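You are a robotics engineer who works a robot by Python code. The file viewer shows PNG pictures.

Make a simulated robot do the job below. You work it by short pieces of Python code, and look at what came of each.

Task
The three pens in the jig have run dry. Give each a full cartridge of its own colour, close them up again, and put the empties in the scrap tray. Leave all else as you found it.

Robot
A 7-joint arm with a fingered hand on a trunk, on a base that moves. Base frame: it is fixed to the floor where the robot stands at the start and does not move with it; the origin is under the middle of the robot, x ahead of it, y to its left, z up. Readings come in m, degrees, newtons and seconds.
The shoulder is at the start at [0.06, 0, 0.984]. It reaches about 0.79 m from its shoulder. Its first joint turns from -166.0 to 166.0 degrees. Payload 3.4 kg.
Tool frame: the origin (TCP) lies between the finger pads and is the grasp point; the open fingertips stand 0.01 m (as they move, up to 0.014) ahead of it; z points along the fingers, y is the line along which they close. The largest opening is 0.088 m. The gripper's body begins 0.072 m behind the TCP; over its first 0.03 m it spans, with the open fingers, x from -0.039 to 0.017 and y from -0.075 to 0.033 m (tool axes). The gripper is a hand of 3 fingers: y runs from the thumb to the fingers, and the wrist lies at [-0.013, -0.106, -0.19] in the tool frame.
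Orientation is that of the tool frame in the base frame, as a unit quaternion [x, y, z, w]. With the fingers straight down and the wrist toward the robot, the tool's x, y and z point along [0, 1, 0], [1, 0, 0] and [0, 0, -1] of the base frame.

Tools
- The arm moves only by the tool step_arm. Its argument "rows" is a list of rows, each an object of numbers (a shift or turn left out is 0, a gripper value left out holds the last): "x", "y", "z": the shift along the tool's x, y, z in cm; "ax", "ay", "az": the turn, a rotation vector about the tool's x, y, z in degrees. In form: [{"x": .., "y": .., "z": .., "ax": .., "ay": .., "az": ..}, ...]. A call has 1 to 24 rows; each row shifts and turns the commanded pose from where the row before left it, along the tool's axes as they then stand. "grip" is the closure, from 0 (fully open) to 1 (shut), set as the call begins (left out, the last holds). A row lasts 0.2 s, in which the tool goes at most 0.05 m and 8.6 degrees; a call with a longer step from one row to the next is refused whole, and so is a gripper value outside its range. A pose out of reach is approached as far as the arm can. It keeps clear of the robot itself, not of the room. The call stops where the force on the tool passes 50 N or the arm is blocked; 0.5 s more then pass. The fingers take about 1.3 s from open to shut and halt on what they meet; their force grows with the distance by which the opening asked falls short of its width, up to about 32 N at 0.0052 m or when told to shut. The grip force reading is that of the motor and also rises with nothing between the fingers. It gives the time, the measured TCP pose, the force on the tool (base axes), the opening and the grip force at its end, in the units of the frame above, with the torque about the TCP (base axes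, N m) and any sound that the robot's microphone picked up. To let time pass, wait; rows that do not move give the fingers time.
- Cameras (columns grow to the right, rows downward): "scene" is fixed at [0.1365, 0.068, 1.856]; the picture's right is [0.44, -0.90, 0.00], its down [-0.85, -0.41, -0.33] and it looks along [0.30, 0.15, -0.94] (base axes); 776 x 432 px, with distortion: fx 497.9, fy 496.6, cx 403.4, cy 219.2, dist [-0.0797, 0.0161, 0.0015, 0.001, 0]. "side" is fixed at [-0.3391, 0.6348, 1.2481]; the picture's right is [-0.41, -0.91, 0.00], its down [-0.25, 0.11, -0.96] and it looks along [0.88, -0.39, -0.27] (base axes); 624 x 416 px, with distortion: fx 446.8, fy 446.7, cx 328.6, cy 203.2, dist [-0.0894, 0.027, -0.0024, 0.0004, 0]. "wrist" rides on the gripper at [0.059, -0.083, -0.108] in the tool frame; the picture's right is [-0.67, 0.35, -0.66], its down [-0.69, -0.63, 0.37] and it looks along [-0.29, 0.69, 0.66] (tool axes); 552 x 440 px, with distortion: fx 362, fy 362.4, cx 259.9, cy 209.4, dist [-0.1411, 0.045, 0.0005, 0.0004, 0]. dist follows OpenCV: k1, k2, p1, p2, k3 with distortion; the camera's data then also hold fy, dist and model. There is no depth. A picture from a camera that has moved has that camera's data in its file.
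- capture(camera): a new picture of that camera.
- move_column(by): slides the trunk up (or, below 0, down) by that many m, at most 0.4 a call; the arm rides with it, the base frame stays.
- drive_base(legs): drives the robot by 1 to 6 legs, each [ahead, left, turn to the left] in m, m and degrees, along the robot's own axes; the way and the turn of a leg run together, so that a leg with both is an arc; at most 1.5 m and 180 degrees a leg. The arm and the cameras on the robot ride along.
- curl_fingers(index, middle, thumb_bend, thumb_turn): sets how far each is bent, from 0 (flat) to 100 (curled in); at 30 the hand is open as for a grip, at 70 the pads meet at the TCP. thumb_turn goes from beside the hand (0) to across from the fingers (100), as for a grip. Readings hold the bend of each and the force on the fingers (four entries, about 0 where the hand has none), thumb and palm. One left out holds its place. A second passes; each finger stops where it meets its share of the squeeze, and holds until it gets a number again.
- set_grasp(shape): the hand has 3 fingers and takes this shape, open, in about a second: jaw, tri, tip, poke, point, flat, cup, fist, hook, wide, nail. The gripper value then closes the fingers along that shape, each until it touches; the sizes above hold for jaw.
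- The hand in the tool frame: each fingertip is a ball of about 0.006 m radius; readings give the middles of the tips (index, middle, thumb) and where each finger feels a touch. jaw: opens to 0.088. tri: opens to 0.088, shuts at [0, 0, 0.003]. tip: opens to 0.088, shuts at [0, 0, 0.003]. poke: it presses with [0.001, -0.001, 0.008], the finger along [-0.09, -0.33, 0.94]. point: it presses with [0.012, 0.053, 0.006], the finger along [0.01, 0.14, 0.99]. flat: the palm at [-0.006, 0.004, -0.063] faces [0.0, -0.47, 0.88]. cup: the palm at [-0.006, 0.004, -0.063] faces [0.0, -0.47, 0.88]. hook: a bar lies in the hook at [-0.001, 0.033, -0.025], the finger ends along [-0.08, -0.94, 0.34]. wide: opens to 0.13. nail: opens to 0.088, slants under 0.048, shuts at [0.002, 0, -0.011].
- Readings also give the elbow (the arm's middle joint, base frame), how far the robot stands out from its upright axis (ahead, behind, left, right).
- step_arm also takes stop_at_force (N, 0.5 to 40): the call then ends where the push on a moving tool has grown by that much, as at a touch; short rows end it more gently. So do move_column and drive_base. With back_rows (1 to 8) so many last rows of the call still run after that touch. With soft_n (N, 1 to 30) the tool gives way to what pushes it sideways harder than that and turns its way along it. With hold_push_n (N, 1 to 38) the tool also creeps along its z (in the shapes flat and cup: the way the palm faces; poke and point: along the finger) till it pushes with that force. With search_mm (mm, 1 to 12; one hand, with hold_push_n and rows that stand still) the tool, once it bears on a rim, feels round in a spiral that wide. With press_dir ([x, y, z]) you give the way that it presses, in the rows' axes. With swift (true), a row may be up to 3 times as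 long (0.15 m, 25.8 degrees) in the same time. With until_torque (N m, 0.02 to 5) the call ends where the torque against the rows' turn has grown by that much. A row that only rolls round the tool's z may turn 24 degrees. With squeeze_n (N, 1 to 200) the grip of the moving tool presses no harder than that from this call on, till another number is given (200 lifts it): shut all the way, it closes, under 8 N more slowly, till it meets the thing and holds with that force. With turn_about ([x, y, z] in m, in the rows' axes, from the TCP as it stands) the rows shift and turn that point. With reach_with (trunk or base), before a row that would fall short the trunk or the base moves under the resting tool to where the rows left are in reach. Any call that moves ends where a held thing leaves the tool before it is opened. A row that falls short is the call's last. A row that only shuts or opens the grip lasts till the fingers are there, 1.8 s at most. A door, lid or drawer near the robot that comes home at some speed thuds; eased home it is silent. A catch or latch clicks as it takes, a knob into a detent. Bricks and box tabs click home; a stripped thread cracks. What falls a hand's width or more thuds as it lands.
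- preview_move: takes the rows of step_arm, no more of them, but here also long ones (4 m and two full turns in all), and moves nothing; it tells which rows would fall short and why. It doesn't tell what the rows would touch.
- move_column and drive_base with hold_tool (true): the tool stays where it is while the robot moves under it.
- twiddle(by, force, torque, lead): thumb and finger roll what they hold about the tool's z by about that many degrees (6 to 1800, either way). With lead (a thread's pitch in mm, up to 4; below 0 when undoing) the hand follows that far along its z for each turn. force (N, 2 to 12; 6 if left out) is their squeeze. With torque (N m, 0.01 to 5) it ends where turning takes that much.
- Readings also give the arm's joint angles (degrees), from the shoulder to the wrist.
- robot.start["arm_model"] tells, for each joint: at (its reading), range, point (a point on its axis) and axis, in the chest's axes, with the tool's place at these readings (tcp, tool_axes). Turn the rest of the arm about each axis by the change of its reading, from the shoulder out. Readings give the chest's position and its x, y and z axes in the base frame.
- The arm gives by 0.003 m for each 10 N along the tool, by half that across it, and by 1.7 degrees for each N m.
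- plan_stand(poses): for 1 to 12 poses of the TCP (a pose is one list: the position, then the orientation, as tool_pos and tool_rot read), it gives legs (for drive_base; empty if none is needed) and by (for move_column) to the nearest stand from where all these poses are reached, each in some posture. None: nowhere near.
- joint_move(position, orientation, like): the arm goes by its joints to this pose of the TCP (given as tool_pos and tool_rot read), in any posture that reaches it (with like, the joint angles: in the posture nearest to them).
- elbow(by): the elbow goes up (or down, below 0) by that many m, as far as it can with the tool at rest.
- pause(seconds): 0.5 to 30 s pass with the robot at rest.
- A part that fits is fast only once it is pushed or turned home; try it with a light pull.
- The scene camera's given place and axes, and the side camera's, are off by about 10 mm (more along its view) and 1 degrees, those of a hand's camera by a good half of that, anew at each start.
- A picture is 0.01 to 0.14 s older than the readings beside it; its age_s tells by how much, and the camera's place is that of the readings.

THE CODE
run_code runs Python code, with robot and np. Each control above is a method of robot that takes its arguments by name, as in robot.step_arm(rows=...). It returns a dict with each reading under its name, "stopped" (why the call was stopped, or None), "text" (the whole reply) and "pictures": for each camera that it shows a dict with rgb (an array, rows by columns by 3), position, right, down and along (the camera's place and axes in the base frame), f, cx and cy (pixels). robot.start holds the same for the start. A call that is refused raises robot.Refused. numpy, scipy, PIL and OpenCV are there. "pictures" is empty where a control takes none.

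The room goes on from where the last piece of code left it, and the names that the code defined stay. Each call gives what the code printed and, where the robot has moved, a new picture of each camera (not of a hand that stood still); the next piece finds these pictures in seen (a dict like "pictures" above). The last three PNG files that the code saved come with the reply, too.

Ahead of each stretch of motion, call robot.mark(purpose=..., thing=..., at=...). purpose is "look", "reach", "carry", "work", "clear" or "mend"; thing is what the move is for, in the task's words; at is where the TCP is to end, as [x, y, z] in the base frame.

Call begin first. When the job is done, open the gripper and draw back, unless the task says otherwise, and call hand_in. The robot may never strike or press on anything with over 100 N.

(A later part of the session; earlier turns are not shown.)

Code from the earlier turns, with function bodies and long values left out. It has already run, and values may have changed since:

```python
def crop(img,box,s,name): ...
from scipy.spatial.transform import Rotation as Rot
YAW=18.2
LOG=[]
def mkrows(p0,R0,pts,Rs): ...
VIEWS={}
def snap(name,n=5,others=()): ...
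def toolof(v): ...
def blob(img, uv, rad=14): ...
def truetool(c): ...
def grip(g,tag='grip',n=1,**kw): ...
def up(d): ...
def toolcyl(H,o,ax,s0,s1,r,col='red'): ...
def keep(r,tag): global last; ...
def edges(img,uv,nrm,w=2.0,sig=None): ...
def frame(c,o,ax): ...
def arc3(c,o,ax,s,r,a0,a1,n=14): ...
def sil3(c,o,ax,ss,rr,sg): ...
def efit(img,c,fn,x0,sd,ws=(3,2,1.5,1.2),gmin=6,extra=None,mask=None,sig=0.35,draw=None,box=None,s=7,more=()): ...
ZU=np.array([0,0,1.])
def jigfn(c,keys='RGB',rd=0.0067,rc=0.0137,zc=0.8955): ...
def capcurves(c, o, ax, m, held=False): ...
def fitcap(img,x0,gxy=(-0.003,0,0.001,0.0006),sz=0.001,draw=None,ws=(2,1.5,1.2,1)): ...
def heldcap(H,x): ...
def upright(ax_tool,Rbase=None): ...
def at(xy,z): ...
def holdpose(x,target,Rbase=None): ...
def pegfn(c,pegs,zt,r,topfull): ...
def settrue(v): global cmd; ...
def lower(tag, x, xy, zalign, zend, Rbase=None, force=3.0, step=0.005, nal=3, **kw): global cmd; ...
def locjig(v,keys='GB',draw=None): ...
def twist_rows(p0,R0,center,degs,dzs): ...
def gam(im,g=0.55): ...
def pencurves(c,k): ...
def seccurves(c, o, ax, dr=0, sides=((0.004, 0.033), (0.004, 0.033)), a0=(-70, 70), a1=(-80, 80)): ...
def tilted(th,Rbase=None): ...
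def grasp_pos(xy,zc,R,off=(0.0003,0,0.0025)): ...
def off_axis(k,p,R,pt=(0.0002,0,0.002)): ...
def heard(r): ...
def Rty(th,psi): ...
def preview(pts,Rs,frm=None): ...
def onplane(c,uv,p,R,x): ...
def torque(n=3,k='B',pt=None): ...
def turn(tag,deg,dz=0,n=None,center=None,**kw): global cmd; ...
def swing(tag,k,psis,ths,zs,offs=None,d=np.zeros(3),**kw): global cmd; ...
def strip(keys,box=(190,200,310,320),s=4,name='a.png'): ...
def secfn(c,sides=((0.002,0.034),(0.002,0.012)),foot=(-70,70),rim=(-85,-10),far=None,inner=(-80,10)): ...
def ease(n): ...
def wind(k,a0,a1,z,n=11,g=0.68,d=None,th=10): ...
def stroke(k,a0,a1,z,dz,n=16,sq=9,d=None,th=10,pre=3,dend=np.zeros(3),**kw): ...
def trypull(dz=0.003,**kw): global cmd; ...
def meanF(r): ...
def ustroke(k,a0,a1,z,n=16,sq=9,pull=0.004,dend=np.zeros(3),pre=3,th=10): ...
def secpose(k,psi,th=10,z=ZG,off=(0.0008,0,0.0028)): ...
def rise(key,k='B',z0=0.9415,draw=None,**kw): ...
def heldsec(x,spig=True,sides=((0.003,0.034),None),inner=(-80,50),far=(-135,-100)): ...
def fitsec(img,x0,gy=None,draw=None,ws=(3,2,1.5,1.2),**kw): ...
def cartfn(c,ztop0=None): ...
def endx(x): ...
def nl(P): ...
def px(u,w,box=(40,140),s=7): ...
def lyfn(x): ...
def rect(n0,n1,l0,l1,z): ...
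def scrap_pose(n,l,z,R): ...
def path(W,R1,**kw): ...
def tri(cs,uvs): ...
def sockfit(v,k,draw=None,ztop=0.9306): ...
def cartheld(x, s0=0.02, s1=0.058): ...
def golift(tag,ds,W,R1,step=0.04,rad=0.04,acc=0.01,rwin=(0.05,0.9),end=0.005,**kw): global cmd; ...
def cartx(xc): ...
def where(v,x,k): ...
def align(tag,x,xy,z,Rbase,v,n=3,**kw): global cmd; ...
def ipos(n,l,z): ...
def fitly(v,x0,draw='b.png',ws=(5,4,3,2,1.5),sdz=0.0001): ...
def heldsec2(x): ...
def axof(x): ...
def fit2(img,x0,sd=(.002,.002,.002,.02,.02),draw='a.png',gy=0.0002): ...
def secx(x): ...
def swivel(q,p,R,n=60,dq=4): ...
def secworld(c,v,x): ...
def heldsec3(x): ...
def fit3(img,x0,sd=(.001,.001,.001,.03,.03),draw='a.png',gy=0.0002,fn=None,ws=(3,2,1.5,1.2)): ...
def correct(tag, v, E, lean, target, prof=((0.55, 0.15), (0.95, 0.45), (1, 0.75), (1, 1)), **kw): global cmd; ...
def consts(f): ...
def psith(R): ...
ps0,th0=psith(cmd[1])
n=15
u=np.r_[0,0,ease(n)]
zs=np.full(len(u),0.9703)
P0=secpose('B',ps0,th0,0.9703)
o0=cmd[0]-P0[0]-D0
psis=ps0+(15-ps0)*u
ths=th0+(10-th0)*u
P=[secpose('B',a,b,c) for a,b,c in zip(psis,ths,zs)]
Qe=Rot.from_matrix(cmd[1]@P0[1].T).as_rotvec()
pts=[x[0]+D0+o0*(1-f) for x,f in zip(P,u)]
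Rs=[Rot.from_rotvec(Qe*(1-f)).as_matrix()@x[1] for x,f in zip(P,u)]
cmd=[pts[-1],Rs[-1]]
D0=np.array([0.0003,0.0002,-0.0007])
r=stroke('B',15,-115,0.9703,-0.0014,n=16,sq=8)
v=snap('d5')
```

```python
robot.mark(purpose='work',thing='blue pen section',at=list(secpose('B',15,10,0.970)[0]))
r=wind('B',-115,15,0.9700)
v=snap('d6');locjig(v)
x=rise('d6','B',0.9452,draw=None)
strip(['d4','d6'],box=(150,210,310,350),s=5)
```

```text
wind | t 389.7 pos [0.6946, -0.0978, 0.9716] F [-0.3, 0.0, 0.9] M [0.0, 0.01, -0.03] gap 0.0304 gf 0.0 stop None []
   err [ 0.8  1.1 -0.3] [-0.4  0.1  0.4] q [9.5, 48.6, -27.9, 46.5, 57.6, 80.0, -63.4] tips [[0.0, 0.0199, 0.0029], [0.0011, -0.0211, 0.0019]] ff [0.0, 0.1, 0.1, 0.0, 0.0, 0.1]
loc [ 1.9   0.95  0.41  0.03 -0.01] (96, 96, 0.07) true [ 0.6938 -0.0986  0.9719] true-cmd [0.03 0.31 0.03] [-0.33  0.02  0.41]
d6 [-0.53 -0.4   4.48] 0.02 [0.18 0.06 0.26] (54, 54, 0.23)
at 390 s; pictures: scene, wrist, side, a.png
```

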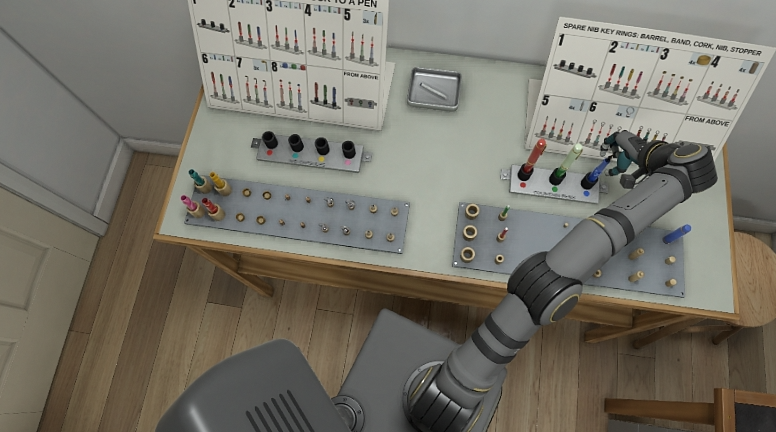

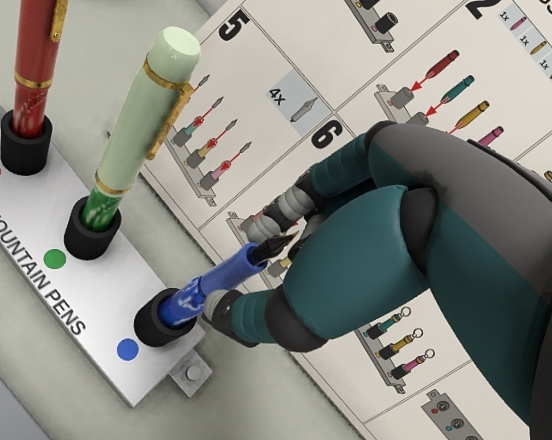

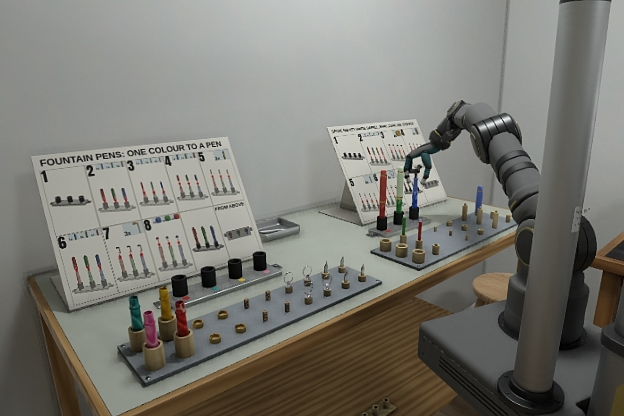

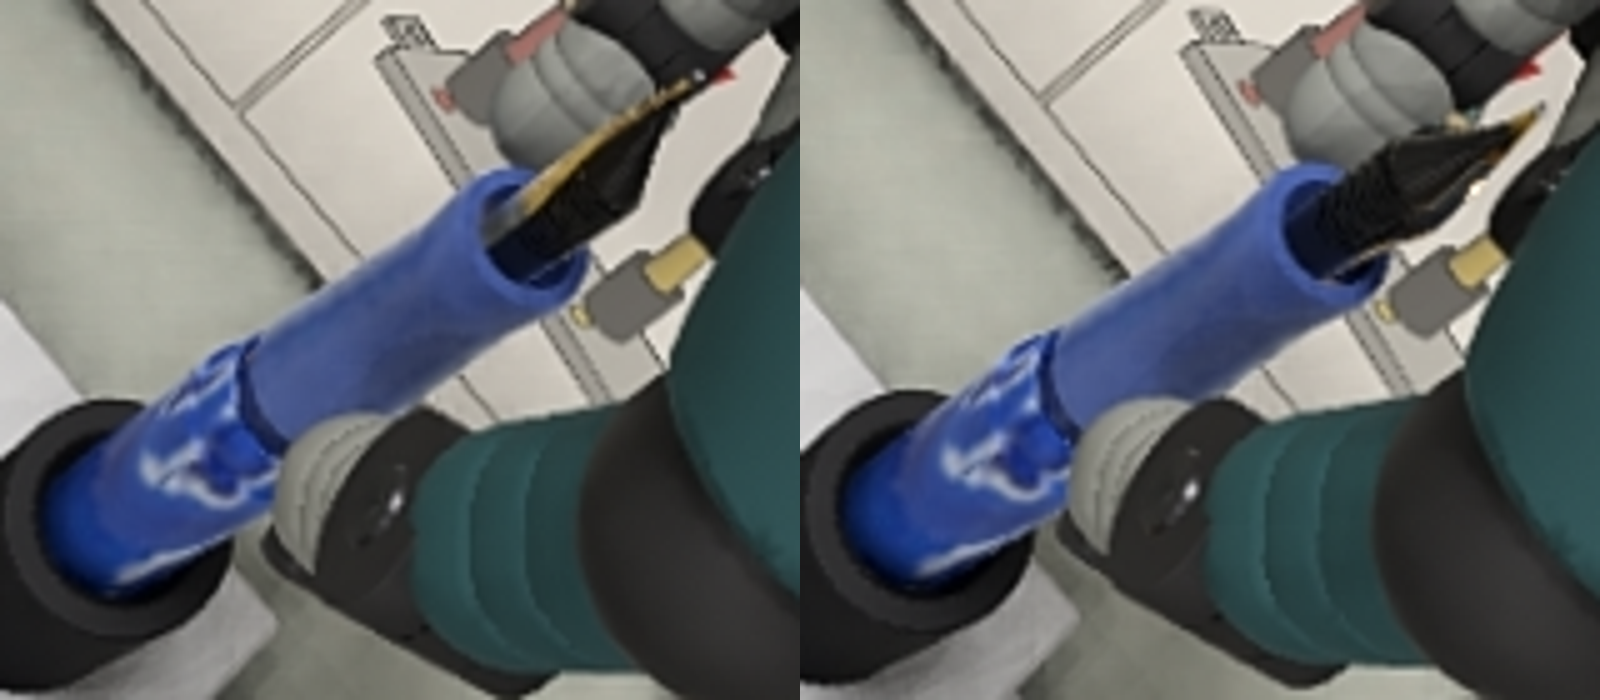

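```python
D0=np.array([0.0000,-0.0005,-0.0003])
def nibinfo(key): pass
z=0.9700
for i in range(2):
    robot.mark(purpose='work',thing='blue pen section',at=list(secpose('B',-115,10,z)[0]))
    r=stroke('B',15,-115,z,-0.0012,n=16,sq=8,dend=np.array([0,-0.0004,0]))
    z-=0.00043
    r=wind('B',-115,15,z)
v=snap('d7');locjig(v)
x=rise('d7','B',0.9445,draw=None)
strip(['d6','d7'],box=(150,210,310,350),s=5)
```

```text
stroke | t 395.0 pos [0.6935, -0.0963, 0.97] F [0.2, 1.1, 2.9] M [0.0, 0.02, 0.02] gap 0.0052 gf 8.5 stop None []
   err [ 2.   2.5 -1.1] [-0.3 -0.4 -0.2] q [-31.3, 64.0, -81.0, 52.5, 30.0, 80.8, 79.4] tips [[0.0006, 0.009, 0.004], [-0.0003, -0.0093, 0.003]] ff [7.7, 0.0, 0.1, 0.1, 8.1, 0.0]
wind | t 399.2 pos [0.6943, -0.097, 0.9717] F [-0.6, 0.1, -0.4] M [0.01, 0.02, 0.04] gap 0.0264 gf 0.1 stop None []
   err [ 0.8  2.6 -0.2] [-0.4 -0.   0.4] q [9.8, 48.0, -27.1, 46.9, 57.0, 80.0, -63.4] tips [[0.0011, 0.0214, 0.0042], [-0.0002, -0.0211, 0.0024]] ff [0.0, 0.0, 0.0, 0.0, 0.0, 0.0]
stroke | t 404.3 pos [0.6915, -0.0968, 0.9709] F [1.3, -0.9, 2.1] M [-0.05, 0.0, 0.03] gap 0.0063 gf 8.5 stop None []
   err [-0.   2.   0.2] [-0.3 -0.3 -0.1] q [-31.6, 63.7, -80.6, 52.8, 29.3, 80.6, 79.7] tips [[0.0007, 0.0089, 0.0038], [0.0011, -0.0101, 0.0021]] ff [8.8, 0.1, 0.0, 0.0, 8.0, 0.1]
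wind | t 408.4 pos [0.693, -0.0988, 0.9713] F [-0.5, 0.2, -0.6] M [0.01, -0.02, -0.01] gap 0.028 gf 0.1 stop None []
   err [-0.5  0.8 -0.2] [-0.1  0.1  0.4] q [9.2, 48.4, -28.6, 47.2, 58.3, 80.2, -63.9] tips [[-0.0003, 0.0197, 0.0035], [0.0004, -0.0215, 0.003]] ff [0.0, 0.0, 0.0, 0.1, 0.1, 0.0]
loc [ 1.4   1.14  0.25  0.01 -0.01] (96, 96, 0.07) true [ 0.692  -0.0992  0.9716] true-cmd [-1.46  0.43  0.11] [-0.14  0.01  0.42]
d7 [-0.37 -0.36  3.25] -0.02 [0.19 0.07 0.27] (53, 54, 0.18)
at 408 s; pictures: scene, wrist, side, a.png
```

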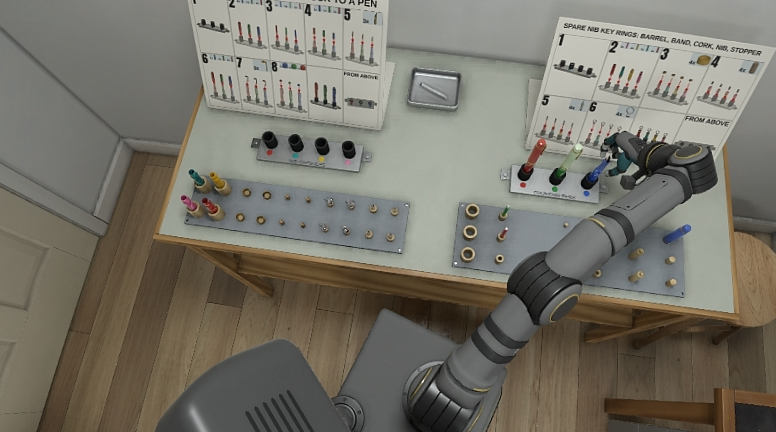

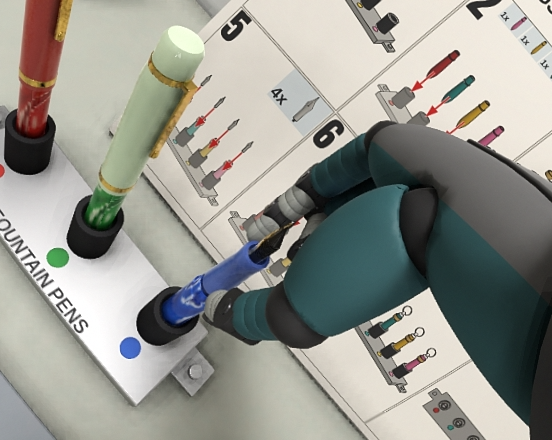

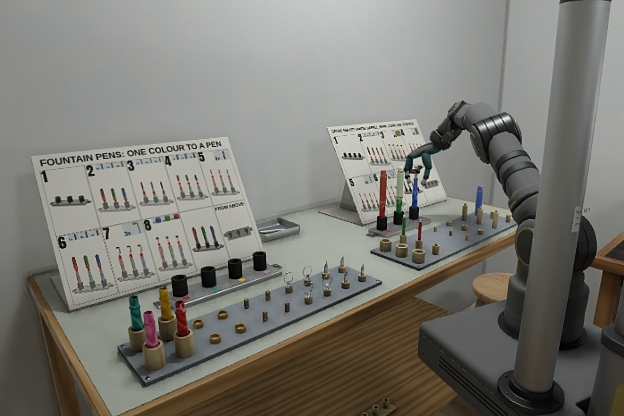

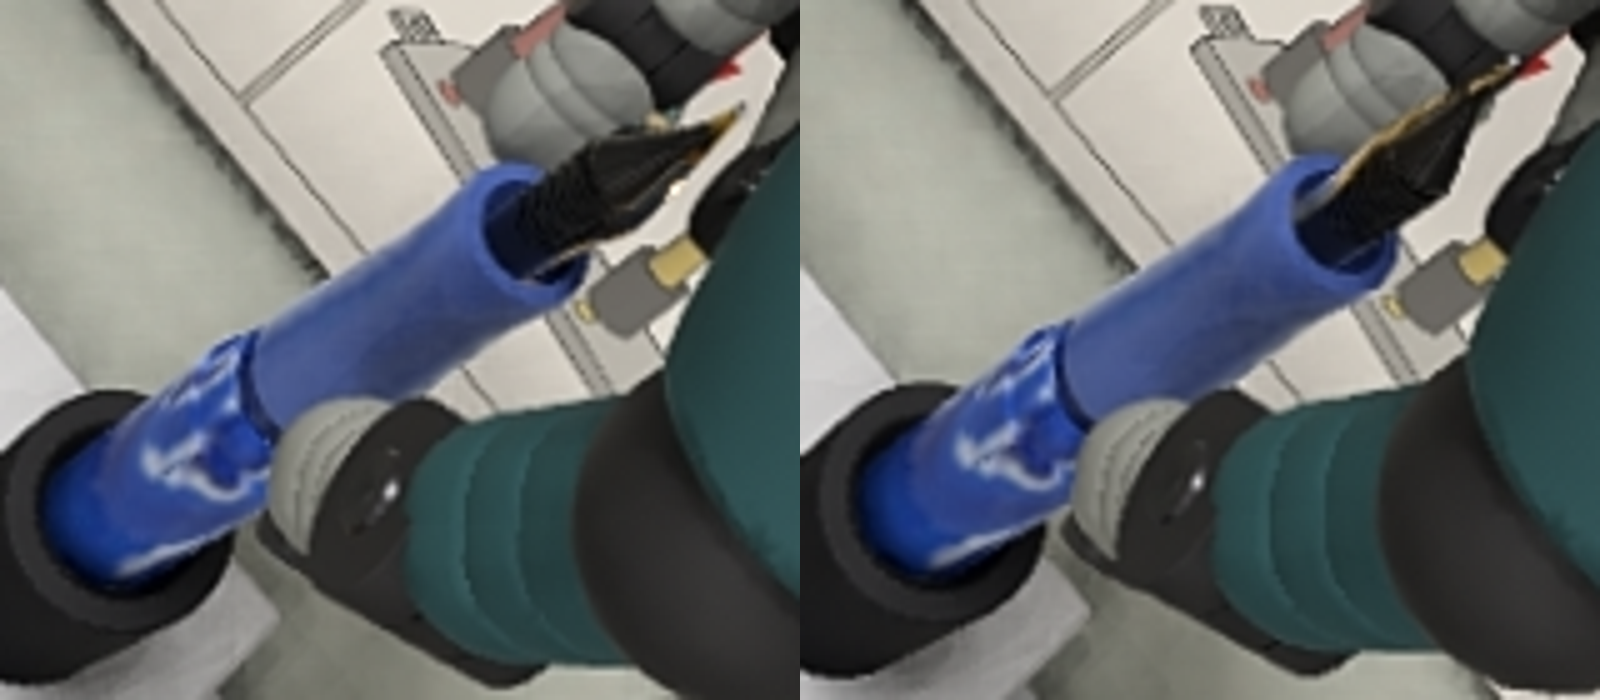

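```python
def rebase(v,g=0.6):
    global cmd
    p,R=truetool(v['true'])
    w=Rot.from_matrix(R@cmd[1].T).as_rotvec()
    cmd=[cmd[0]+g*(p-cmd[0]),Rot.from_rotvec(w*g).as_matrix()@cmd[1]]
rebase(VIEWS['d7'])
D0=np.array([0.0000,-0.0003,0.0])
rs=0.0033
for i in range(6):
    z=0.9655+rs
    robot.mark(purpose='work',thing='blue pen section',at=list(secpose('B',-115,10,z)[0]))
    r=stroke('B',15,-115,z,-0.0008,n=16,sq=8,dend=np.array([0,-0.0004,0]))
    if r['stopped'] or np.linalg.norm(r['wrist_force'])>7: break
    rs-=0.00044
    r=wind('B',-115,15,0.9655+rs)
    key='e%d'%i;v=snap(key);locjig(v);rebase(v,0.5)
    x=rise(key,'B',0.941+rs,draw=None)
    if abs(x[2]-0.941-rs)>0.0008: break
strip(['d7',key],box=(150,210,310,350),s=5)
```

```text
stroke | t 412.7 pos [0.6924, -0.0959, 0.9694] F [1.1, -1.5, 0.6] M [0.0, 0.01, 0.03] gap 0.0086 gf 3.3 stop None []
   err [ 0.9  2.7 -1.2] [-0.2  0.2 -0.2] q [-31.1, 64.1, -80.8, 51.9, 29.9, 81.5, 79.5] tips [[0.0, 0.0098, 0.0038], [0.0005, -0.0109, 0.0031]] ff [4.4, 0.1, 0.1, 0.0, 3.2, 0.0]
wind | t 416.6 pos [0.6927, -0.0974, 0.9711] F [-0.3, -0.4, -0.8] M [0.0, 0.01, -0.01] gap 0.0269 gf 0.2 stop None []
   err [-0.8  2.   0.1] [-0.1 -0.3  0. ] q [9.9, 47.8, -26.6, 47.9, 57.0, 79.1, -63.8] tips [[0.0003, 0.0198, 0.0042], [-0.0004, -0.0207, 0.0037]] ff [0.1, 0.1, 0.0, 0.0, 0.0, 0.0]
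loc [0.26 1.74 0.13 0.02 0.  ] (96, 96, 0.06) true [ 0.6929 -0.0989  0.9709] true-cmd [-0.56  0.48 -0.12] [-0.06 -0.34  0.15]
e0 [-0.46 -0.34  3.02] 0.03 [0.19 0.06 0.26] (54, 54, 0.2)
stroke | t 420.8 pos [0.6917, -0.0951, 0.9702] F [-0.5, -0.8, 0.8] M [-0.01, 0.02, 0.01] gap 0.005 gf 3.5 stop None []
   err [0.2 3.5 0. ] [-0.2  0.2 -0.5] q [-30.5, 63.3, -79.2, 51.4, 28.4, 81.5, 80.1] tips [[0.0004, 0.0095, 0.0038], [0.0002, -0.0098, 0.0032]] ff [4.8, 0.0, 0.0, 0.0, 4.6, 0.1]
wind | t 424.8 pos [0.694, -0.0982, 0.9698] F [-0.5, 0.2, -0.1] M [0.04, 0.02, 0.01] gap 0.026 gf 0.0 stop None []
   err [ 0.5  1.2 -0.7] [ 0.2  0.2 -0. ] q [10.4, 48.0, -25.7, 47.2, 56.2, 79.3, -62.9] tips [[0.0002, 0.0203, 0.0037], [0.0003, -0.0204, 0.0027]] ff [0.0, 0.0, 0.0, 0.0, 0.1, 0.0]
loc [ 0.56  1.57 -0.1   0.01 -0.  ] (96, 96, 0.07) true [ 0.6932 -0.098   0.9707] true-cmd [-0.27  1.41  0.15] [0.19 0.26 0.07]
e1 [-0.36 -0.41  2.83] -0.01 [0.2  0.07 0.27] (53, 54, 0.16)
stroke | t 428.9 pos [0.6937, -0.0972, 0.9695] F [-1.0, 0.1, 0.0] M [-0.01, 0.03, 0.01] gap 0.0056 gf 8.1 stop None []
   err [ 2.2  1.4 -0.2] [ 0.   0.1 -0.1] q [-30.8, 63.1, -78.9, 52.1, 28.1, 80.8, 80.1] tips [[0.0011, 0.0088, 0.0032], [0.0002, -0.0103, 0.0029]] ff [8.3, 0.0, 0.0, 0.0, 8.2, 0.0]
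wind | t 433.1 pos [0.6943, -0.0983, 0.97] F [-0.5, 0.2, -0.3] M [-0.05, -0.05, 0.0] gap 0.0257 gf 0.1 stop None []
   err [ 0.8  1.1 -0.1] [-0.3  0.2  0.2] q [10.6, 48.0, -25.3, 46.9, 55.5, 79.3, -62.8] tips [[0.0007, 0.0206, 0.0043], [0.0001, -0.0207, 0.0026]] ff [0.0, 0.0, 0.1, 0.0, 0.0, 0.0]
loc [ 0.85  1.46 -0.68 -0.   -0.  ] (96, 96, 0.06) true [ 0.6929 -0.0993  0.9709] true-cmd [-0.58  0.06  0.81] [-0.31  0.23  0.04]
e2 [-0.25 -0.24  2.27] 0.04 [0.18 0.06 0.27] (54, 54, 0.19)
stroke | t 437.3 pos [0.691, -0.0968, 0.9696] F [-1.5, -2.1, 0.6] M [-0.06, 0.0, 0.0] gap 0.0022 gf 7.8 stop None []
   err [-0.5  1.8  0.3] [-0.2 -0.2 -0.5] q [-31.3, 62.9, -78.9, 52.9, 27.7, 80.3, 80.4] tips [[0.0032, 0.0076, 0.0047], [0.0005, -0.0102, 0.0025]] ff [10.0, 0.1, 0.1, 0.0, 7.2, 0.1]
wind | t 441.2 pos [0.6932, -0.0969, 0.9703] F [0.2, -1.1, 0.4] M [0.02, -0.01, 0.0] gap 0.0277 gf 0.1 stop None []
   err [-0.3  2.5  0.6] [0.3 0.4 0.2] q [10.9, 48.3, -25.2, 46.6, 55.9, 79.8, -62.8] tips [[0.0004, 0.0193, 0.0033], [0.0005, -0.0211, 0.0042]] ff [0.0, 0.1, 0.0, 0.0, 0.0, 0.1]
loc [ 0.6   1.09 -0.08 -0.01 -0.  ] (96, 96, 0.05) true [ 0.6926 -0.099   0.9711] true-cmd [-0.9   0.43  1.41] [0.27 0.34 0.24]
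e3 [-0.29 -0.44  1.91] 0.03 [0.19 0.07 0.27] (54, 54, 0.23)
stroke | t 445.3 pos [0.6923, -0.095, 0.97] F [-1.9, -0.3, -1.1] M [-0.03, -0.03, -0.02] gap 0.0059 gf 8.0 stop None []
   err [0.8 3.6 1.1] [-0.2 -0.1 -0.2] q [-31.5, 63.1, -79.1, 53.0, 27.9, 80.2, 80.1] tips [[0.0013, 0.0098, 0.0025], [-0.0001, -0.0099, 0.0034]] ff [7.8, 0.0, 0.0, 0.0, 8.1, 0.0]
wind | t 449.6 pos [0.6945, -0.0974, 0.9686] F [0.0, -0.5, -0.6] M [-0.03, 0.0, -0.01] gap 0.0265 gf 0.0 stop None []
   err [ 1.   2.  -0.6] [-0.2  0.   0.1] q [10.7, 47.9, -25.1, 47.5, 55.8, 78.9, -63.4] tips [[-0.0007, 0.0204, 0.0042], [-0.0006, -0.0209, 0.0023]] ff [0.0, 0.0, 0.1, 0.0, 0.0, 0.0]
loc [ 0.51  0.42  0.59  0.01 -0.01] (96, 96, 0.07) true [ 0.6935 -0.0989  0.97  ] true-cmd [0.   0.47 0.75] [-0.05 -0.07  0.38]
e4 [-0.2  -0.25  1.71] -0.02 [0.19 0.07 0.27] (54, 54, 0.15)
stroke | t 453.8 pos [0.6924, -0.0966, 0.9698] F [-3.5, 1.0, 0.0] M [0.03, 0.02, 0.0] gap 0.0054 gf 8.2 stop None []
   err [0.9 2.  1.4] [-0.3  0.2 -0.5] q [-30.9, 63.0, -78.2, 52.3, 27.2, 80.6, 80.7] tips [[0.0003, 0.0088, 0.0039], [0.0, -0.0099, 0.0027]] ff [8.0, 0.0, 0.0, 0.0, 8.2, 0.0]
wind | t 457.9 pos [0.6938, -0.0967, 0.9697] F [1.4, -0.6, 0.6] M [-0.03, 0.02, 0.0] gap 0.0248 gf 0.1 stop None []
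   err [0.3 2.7 0.9] [ 0.4 -0.2 -0.1] q [11.1, 47.3, -23.8, 48.2, 55.0, 78.3, -63.3] tips [[0.0, 0.0202, 0.0035], [-0.0004, -0.0212, 0.0028]] ff [0.0, 0.1, 0.0, 0.0, 0.1, 0.1]
loc [ 0.76  1.5   0.6   0.02 -0.01] (96, 96, 0.07) true [ 0.6929 -0.0987  0.9703] true-cmd [-0.54  0.67  1.53] [ 0.25 -0.18 -0.01]
e5 [-0.19 -0.3   1.26] -0.02 [0.19 0.07 0.27] (54, 54, 0.16)
at 458 s; pictures: scene, wrist, side, a.png
```

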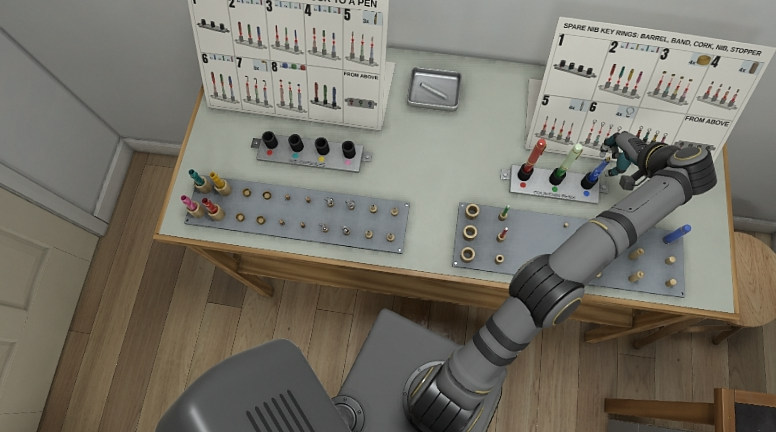

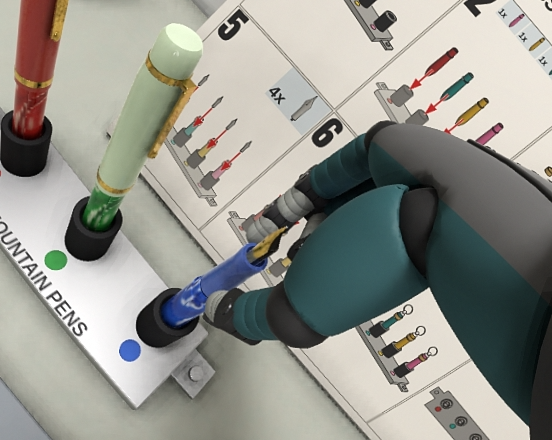

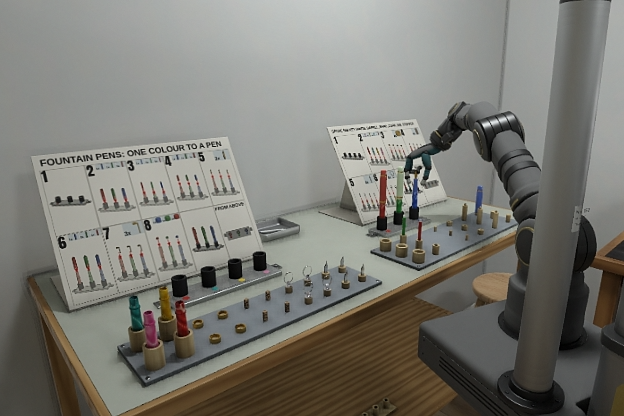

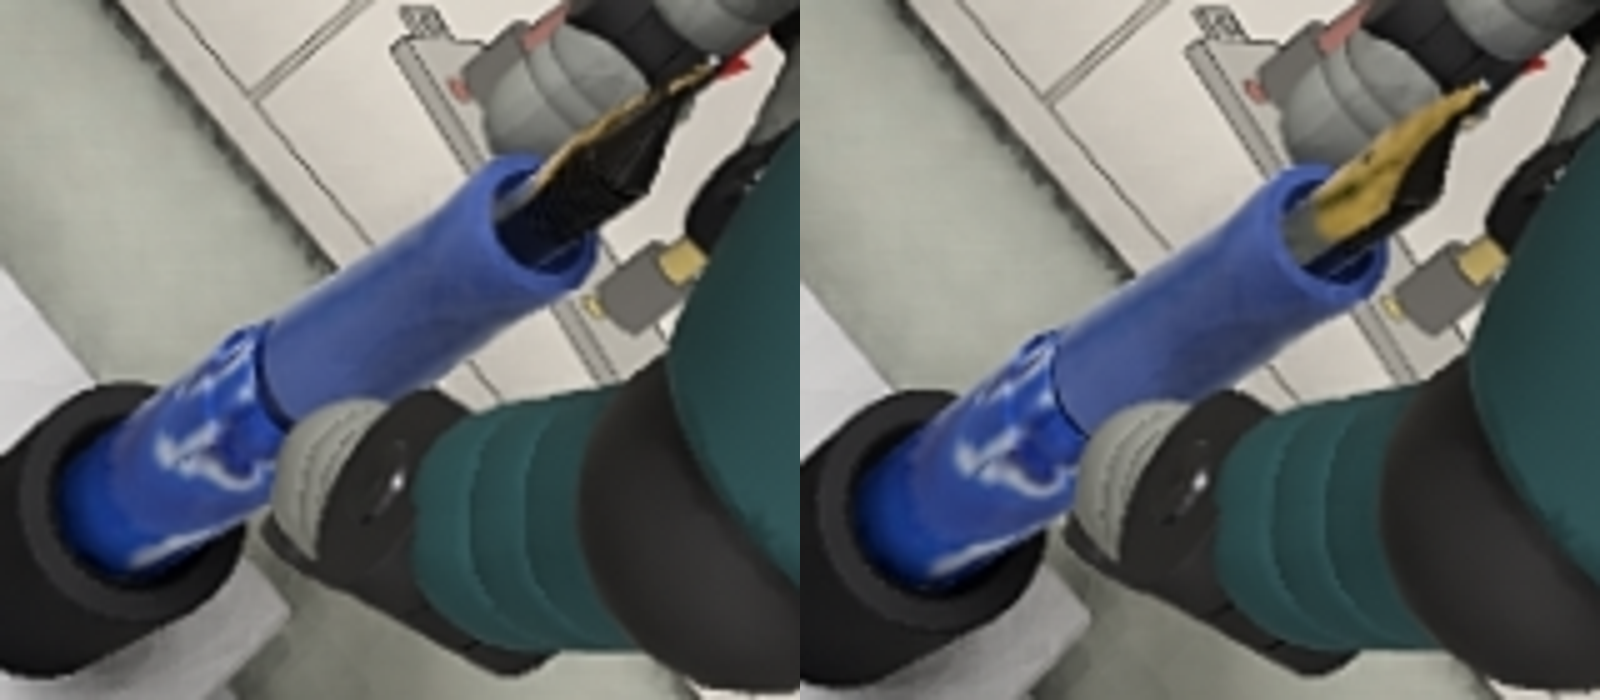

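```python
rebase(VIEWS['e5'],0.4)
rs=0.0012
keys=['e5']
for i in range(6,8):
    z=0.9655+rs
    robot.mark(purpose='work',thing='blue pen section',at=list(secpose('B',-115,10,z)[0]))
    r=stroke('B',15,-115,z,-0.0008,n=16,sq=9,dend=np.array([0,-0.0004,0]))
    if r['stopped'] or np.linalg.norm(r['wrist_force'])>7: break
    rs-=0.00044
    r=wind('B',-115,15,0.9655+rs)
    key='e%d'%i;v=snap(key);locjig(v);rebase(v,0.5);keys.append(key)
    x=rise(key,'B',0.941+rs,draw=None)
    if abs(x[2]-0.941-rs)>0.0008: break
strip(keys,box=(150,210,310,350),s=4)
```

```text
stroke | t 462.2 pos [0.6917, -0.0978, 0.9686] F [-2.0, -1.6, -0.2] M [-0.03, -0.01, 0.02] gap 0.0035 gf 8.4 stop None []
   err [0.2 0.8 0.1] [-0.4 -0.1 -0.5] q [-31.1, 62.4, -77.4, 53.0, 26.0, 79.9, 81.1] tips [[0.0011, 0.0074, 0.0041], [-0.0003, -0.0108, 0.0023]] ff [10.9, 0.1, 0.0, 0.0, 8.9, 0.0]
wind | t 466.0 pos [0.695, -0.0982, 0.9681] F [-0.4, -0.5, -0.1] M [0.04, 0.01, 0.0] gap 0.0309 gf 0.1 stop None []
   err [ 1.5  1.2 -0.8] [0.  0.4 0.1] q [11.5, 48.2, -23.8, 46.5, 54.7, 79.2, -62.6] tips [[0.0, 0.0198, 0.0032], [0.0009, -0.0213, 0.0022]] ff [0.0, 0.0, 0.1, 0.1, 0.0, 0.0]
loc [ 1.03  1.31 -0.2   0.    0.  ] (96, 96, 0.06) true [ 0.6933 -0.0996  0.9692] true-cmd [-0.21 -0.16  0.32] [0.07 0.24 0.21]
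e6 [-0.1  -0.26  0.59] 0.01 [0.19 0.07 0.27] (54, 54, 0.15)
stroke | t 470.2 pos [0.6912, -0.0973, 0.9678] F [-3.9, 1.7, -0.5] M [0.03, 0.06, 0.0] gap 0.0102 gf 8.4 stop None []
   err [-0.3  1.3 -0.3] [-0.2 -0.3 -0.5] q [-31.2, 62.0, -76.7, 53.3, 25.5, 79.5, 81.4] tips [[0.0005, 0.009, 0.0031], [-0.0003, -0.0104, 0.0026]] ff [6.6, 0.0, 0.0, 0.1, 8.1, 0.1]
wind | t 474.3 pos [0.6938, -0.0985, 0.9692] F [-0.6, -0.2, 0.0] M [-0.01, 0.01, -0.03] gap 0.0293 gf 0.1 stop None []
   err [0.3 0.9 0.8] [-0.3  0.2 -0. ] q [11.6, 47.4, -22.7, 47.6, 53.6, 78.3, -62.7] tips [[-0.0004, 0.0205, 0.0022], [0.0, -0.0204, 0.0028]] ff [0.0, 0.1, 0.1, 0.1, 0.0, 0.1]
loc [ 1.51  1.43  0.25  0.   -0.  ] (96, 96, 0.07) true [ 0.6924 -0.0998  0.9697] true-cmd [-1.12 -0.38  1.27] [-0.16  0.17  0.05]
e7 [-0.42 -0.55  0.59] 0.02 [0.2  0.07 0.28] (54, 54, 0.18)
at 474 s; pictures: scene, wrist, side, a.png
```

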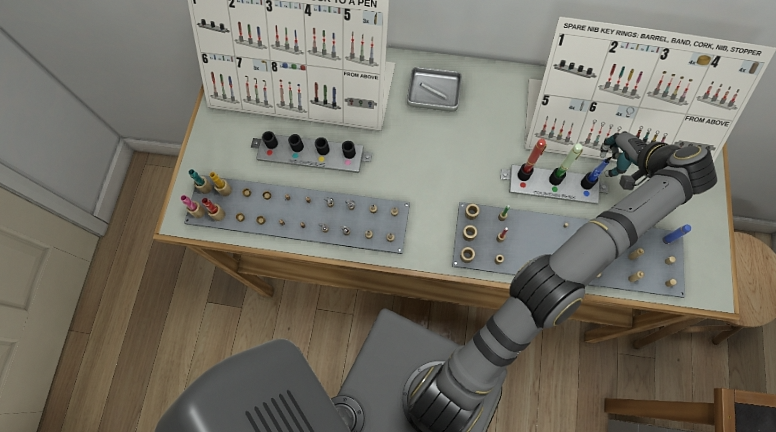

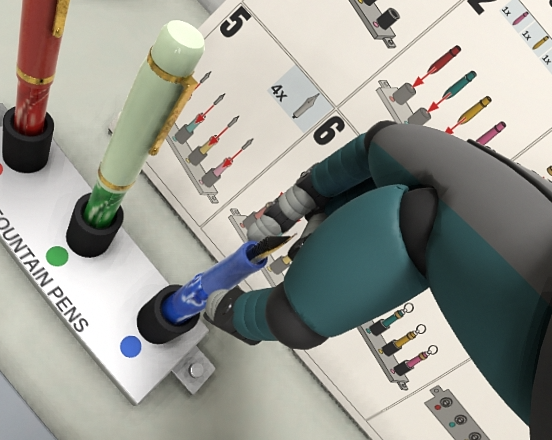

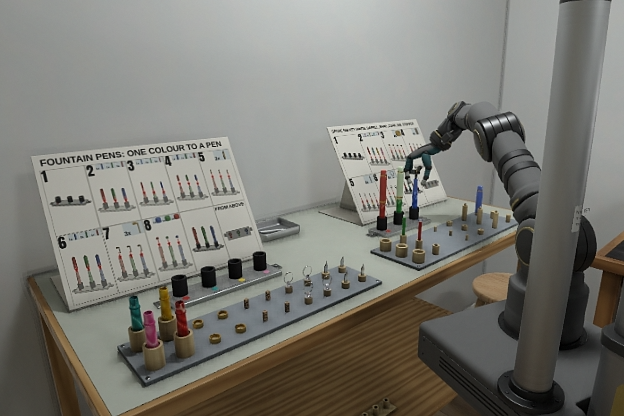

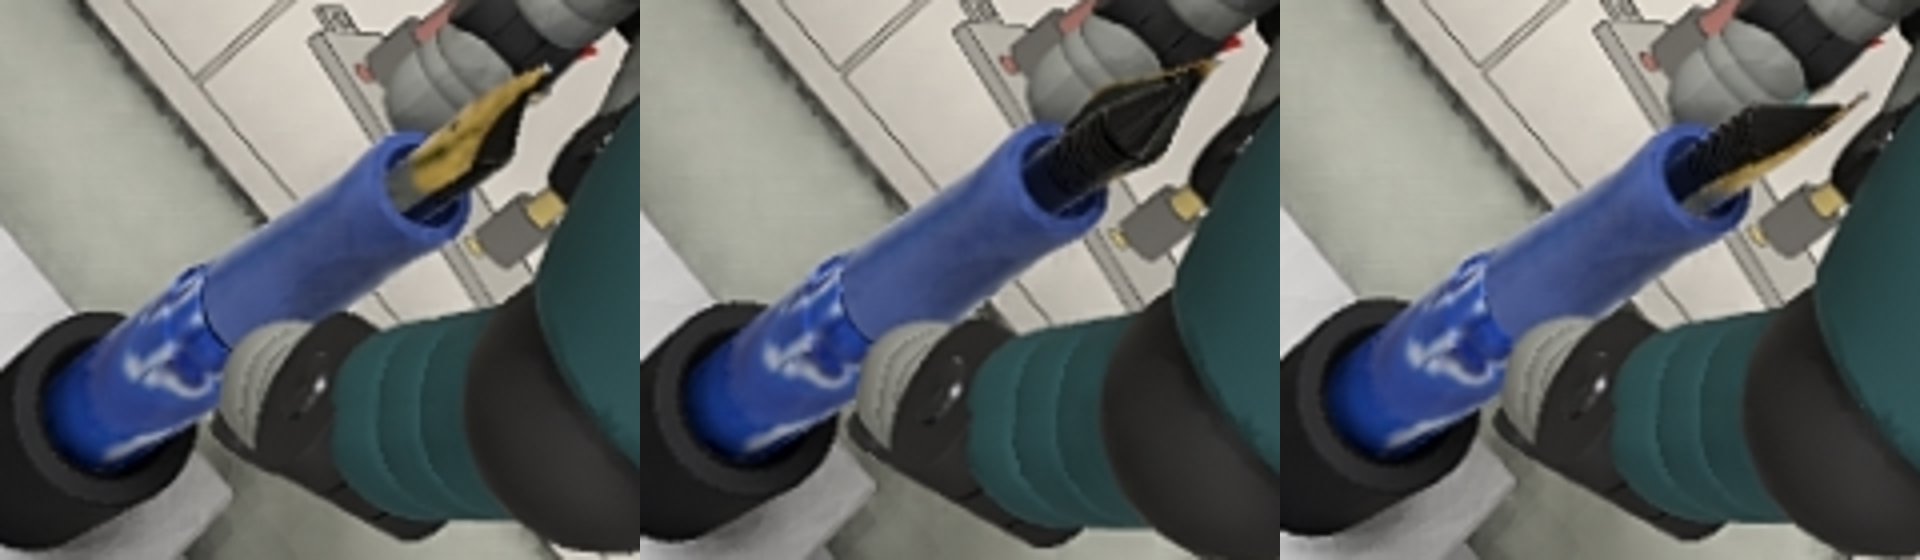

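```python
for k,v in VIEWS.items():
    try:
        ps,th=psith(v['cmd'][1]);print(k,v['r']['clock'],round(ps),round(th),'true' in v,end=' | ')
    except Exception as e: print(k,'?',end=' | ')
```

```text
v0 ? | v1 ? | v2 3.9 -5 0 True | v3 5.9 0 0 True | v4 8.7 0 0 True | v5 10.1 0 0 True | v6 12.0 0 0 True | v7 14.4 0 -3 True | v8 17.2 0 -4 False | v9 21.4 0 0 True | v10 24.2 0 0 True | v11 25.5 0 0 False | v12 28.9 0 0 True | v13 30.3 0 0 False | v14 33.1 0 0 True | v15 34.7 0 0 True | v16 36.0 0 0 True | v17 38.0 20 0 True | v18 41.1 0 4 True | v19 42.7 0 4 True | v20 44.5 0 4 True | v21 46.9 0 4 True | v22 50.5 0 4 True | v23 54.0 0 4 True | v24 58.3 0 30 True | v25 62.8 0 30 True | v26 64.0 0 30 True | v27 68.4 0 0 True | v28 103.2 0 0 True | v29 105.4 -58 50 True | v30 107.1 -58 50 False | v31 109.7 -18 50 True | v32 112.6 -18 50 True | v33 114.8 -40 45 True | v34 116.5 -40 45 True | v35 118.1 -40 45 True | v36 119.8 -20 45 True | v37 124.1 -21 45 True | v38 126.5 -21 45 True | v39 128.3 -3 0 True | v40 129.2 -3 0 True | v41 133.4 -3 0 True | v42 137.9 0 4 True | v43 139.7 0 4 True | v44 141.6 0 4 True | v45_0 143.7 0 4 True | v45_1 144.7 0 4 True | v46 144.7 0 4 True | v47 144.7 0 4 False | c1 144.7 0 4 False | c2 154.6 0 30 True | c3 156.3 0 30 True | c4 158.3 0 30 True | c5 159.6 0 30 True | c6 163.7 -72 75 True | c7 165.6 -72 75 True | c8 167.3 -44 75 True | c9 169.7 -20 75 True | c10 175.9 -32 28 True | c11 182.8 -115 10 True | c12 184.5 -115 10 False | c13 188.2 15 10 True | c14 189.0 15 10 True | c15 192.0 -115 10 True | c16 197.3 15 10 True | c17 200.2 -115 10 True | c18 205.6 15 10 True | c19 206.5 15 10 True | c20 209.4 -115 10 True | c21 214.9 15 10 True | c22 234.6 -115 10 False | c23 240.0 15 10 True | c24 251.7 -115 10 False | c25 257.3 15 10 True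 | c26 277.0 -115 10 False | c27 282.8 15 10 True | c28 284.5 14 9 True | c29 286.6 -3 11 False | c30 286.6 -3 11 True | c31 296.9 0 0 True | c32 299.0 0 0 True | c33 300.7 0 0 True | c34 303.2 0 0 True | c35 308.2 -45 58 False | c36 311.3 -45 58 False | c37 313.0 -45 58 False | c38 315.8 -45 58 False | c39 322.4 -65 0 False | c40 323.4 -65 0 False | c41 326.3 -65 0 False | c42 330.2 -10 0 True | c43 331.2 -10 1 True | c44 334.0 -10 1 True | c45 337.3 -10 1 True | c46 342.2 -93 0 True | c47 346.2 -93 0 True | c48 350.2 -93 -8 False | c49 354.8 0 -24 True | c50 356.3 10 -24 True | c51 359.4 10 -24 False | c52 360.7 10 -24 False | c53 369.1 -25 68 True | c54 370.5 -25 69 True | d1 372.0 -25 69 True | d2 373.4 -25 69 True | d3 375.5 -70 69 True | d4 380.5 15 10 True | d5 386.0 -115 10 True | d6 389.7 15 10 True | d7 408.4 15 10 True | e0 416.6 15 10 True | e1 424.8 15 10 True | e2 433.1 15 10 True | e3 441.2 15 10 True | e4 449.6 15 10 True | e5 457.9 15 10 True | e6 466.0 15 10 True | e7 474.3 15 10 True |
at 474 s; pictures: none, as the robot has not moved
```

```python
strip(['v9','v39','v42','c2','e7'],box=(150,200,310,360),s=3,name='a.png')
strip(['c6','c7','c8','c9','c10'],box=(180,180,330,400),s=3,name='b.png')
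for k in ['v9','v39','v42','c2']:
    try: rise(k,'B',0.941)
    except Exception as e: print(k,e)
for i in range(76,82): print(LOG[i][0],{k:LOG[i][1][k] for k in ['tool_pos','wrist_force','moment','finger_gap','grasp_force','fingertips','finger forces','touch','joint angles'] if k in LOG[i][1]})
```

```text
v9 [-0.41 -0.25  0.28] -0.07 [0.21 0.06 0.29] (54, 54, 0.15)
v39 [-0.58 -0.05  0.29] 0.09 [0.18 0.05 0.18] (54, 54, 0.21)
v42 [-0.39 -0.21  0.28] -0.18 [0.22 0.05 0.39] (54, 54, 0.12)
c2 [-0.15 -0.19  0.84] -0.0 [0.15 0.12 0.27] (54, 54, 0.13)
toSec {'tool_pos': [0.6967, -0.0958, 0.9598], 'wrist_force': [0.0, -0.1, -0.2], 'moment': [0.01, -0.01, -0.02], 'finger_gap': 0.0413, 'grasp_force': 0.1, 'fingertips': [[0.0052, 0.0271, 0.0031], [-0.0091, 0.0269, 0.0026], [0.0001, -0.0283, 0.002]], 'finger forces': [0.0, 0.1, 0.0, 0.1, 0.0, 0.1], 'joint angles': [33.5, 23.1, 15.2, 117.1, 153.7, 38.1, -88.1]}
grip {'tool_pos': [0.6928, -0.0967, 0.9582], 'wrist_force': [2.2, -0.7, -0.9], 'moment': [0.01, -0.03, -0.06], 'finger_gap': 0.0092, 'grasp_force': 15.8, 'fingertips': [[0.005, 0.0083, 0.0028], [-0.0094, 0.0099, 0.0027], [0.0007, -0.0104, 0.002]], 'finger forces': [7.5, 5.0, 0.0, 0.1, 10.5, 0.1], 'touch': [[0.0038, 0.0052, 0.0017], [-0.0111, 0.0068, 0.0027], [0.0005, -0.0065, 0.0009]], 'joint angles': [33.9, 22.9, 15.1, 117.5, 152.9, 38.5, -87.6]}
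twist {'tool_pos': [0.6946, -0.0968, 0.9585], 'wrist_force': [6.0, 1.3, 0.3], 'moment': [-0.08, -0.03, -0.07], 'finger_gap': 0.0068, 'grasp_force': 19.8, 'fingertips': [[0.0035, 0.0068, 0.0031], [-0.0093, 0.0093, 0.0028], [0.0007, -0.0104, 0.002]], 'finger forces': [11.9, 8.0, 0.0, 0.0, 16.9, 0.0], 'touch': [[0.0034, 0.0049, 0.0019], [-0.009, 0.0064, 0.0029], [0.0012, -0.0064, 0.0016]], 'joint angles': [42.9, 35.6, 15.3, 97.2, 98.8, 51.2, -53.3]}
twist {'tool_pos': [0.6937, -0.0974, 0.9607], 'wrist_force': [4.6, 3.0, 1.3], 'moment': [-0.04, -0.05, -0.03], 'finger_gap': 0.0046, 'grasp_force': 24.0, 'fingertips': [[0.0052, 0.0078, 0.003], [-0.011, 0.0097, 0.0043], [0.0003, -0.0087, 0.0018]], 'finger forces': [14.2, 10.5, 0.0, 0.0, 20.5, 0.1], 'touch': [[0.0039, 0.0066, 0.0024], [-0.011, 0.0071, 0.0038], [0.0004, -0.006, 0.0021]], 'joint angles': [39.7, 53.3, 11.6, 65.3, 74.2, 73.5, -35.0]}
open {'tool_pos': [0.6938, -0.0973, 0.961], 'wrist_force': [0.0, 1.1, 0.7], 'moment': [-0.01, -0.01, 0.03], 'finger_gap': 0.0428, 'grasp_force': 0.1, 'fingertips': [[0.0049, 0.0277, 0.0031], [-0.0094, 0.0277, 0.0034], [-0.0005, -0.0287, 0.002]], 'finger forces': [0.0, 0.0, 0.0, 0.0, 0.0, 0.0], 'joint angles': [39.6, 53.4, 11.6, 65.0, 74.1, 73.6, -34.8]}
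upright {'tool_pos': [0.6914, -0.1016, 0.9716], 'wrist_force': [0.8, -0.9, 0.2], 'moment': [0.01, 0.0, -0.01], 'finger_gap': 0.0429, 'grasp_force': 0.2, 'fingertips': [[0.0049, 0.0277, 0.0031], [-0.0094, 0.0277, 0.0034], [0.0009, -0.0285, 0.0019]], 'finger forces': [0.0, 0.0, 0.0, 0.0, 0.0, 0.0], 'joint angles': [20.4, 27.3, -3.2, 81.2, 44.8, 43.6, -25.0]}
at 474 s; pictures: none, as the robot has not moved
```

```python
import os
strip(['v9','v39','v42','c2','e7'],box=(150,200,310,360),s=3,name='cmp1.png')
strip(['c6','c7','c8','c9','c10'],box=(180,180,330,400),s=3,name='cmp2.png')
print(os.getcwd(),os.listdir('.'))
```

```text
/workdir/runs/start0 ['now.json', 'wrist.png', '.link', 'f_c13.png', '.new', 'a.png', 'f_c11.png', '.mark', 'c.png', 's.png', 'scene.png', 'sc.png', 'w.png', 'cmp2.png', 'cmp1.png', '.shown', 'f_c10.png', 'f_c3.png', 'printed.txt', 'pics', 'side.png', 'b.png']
at 474 s; pictures: none, as the robot has not moved
```

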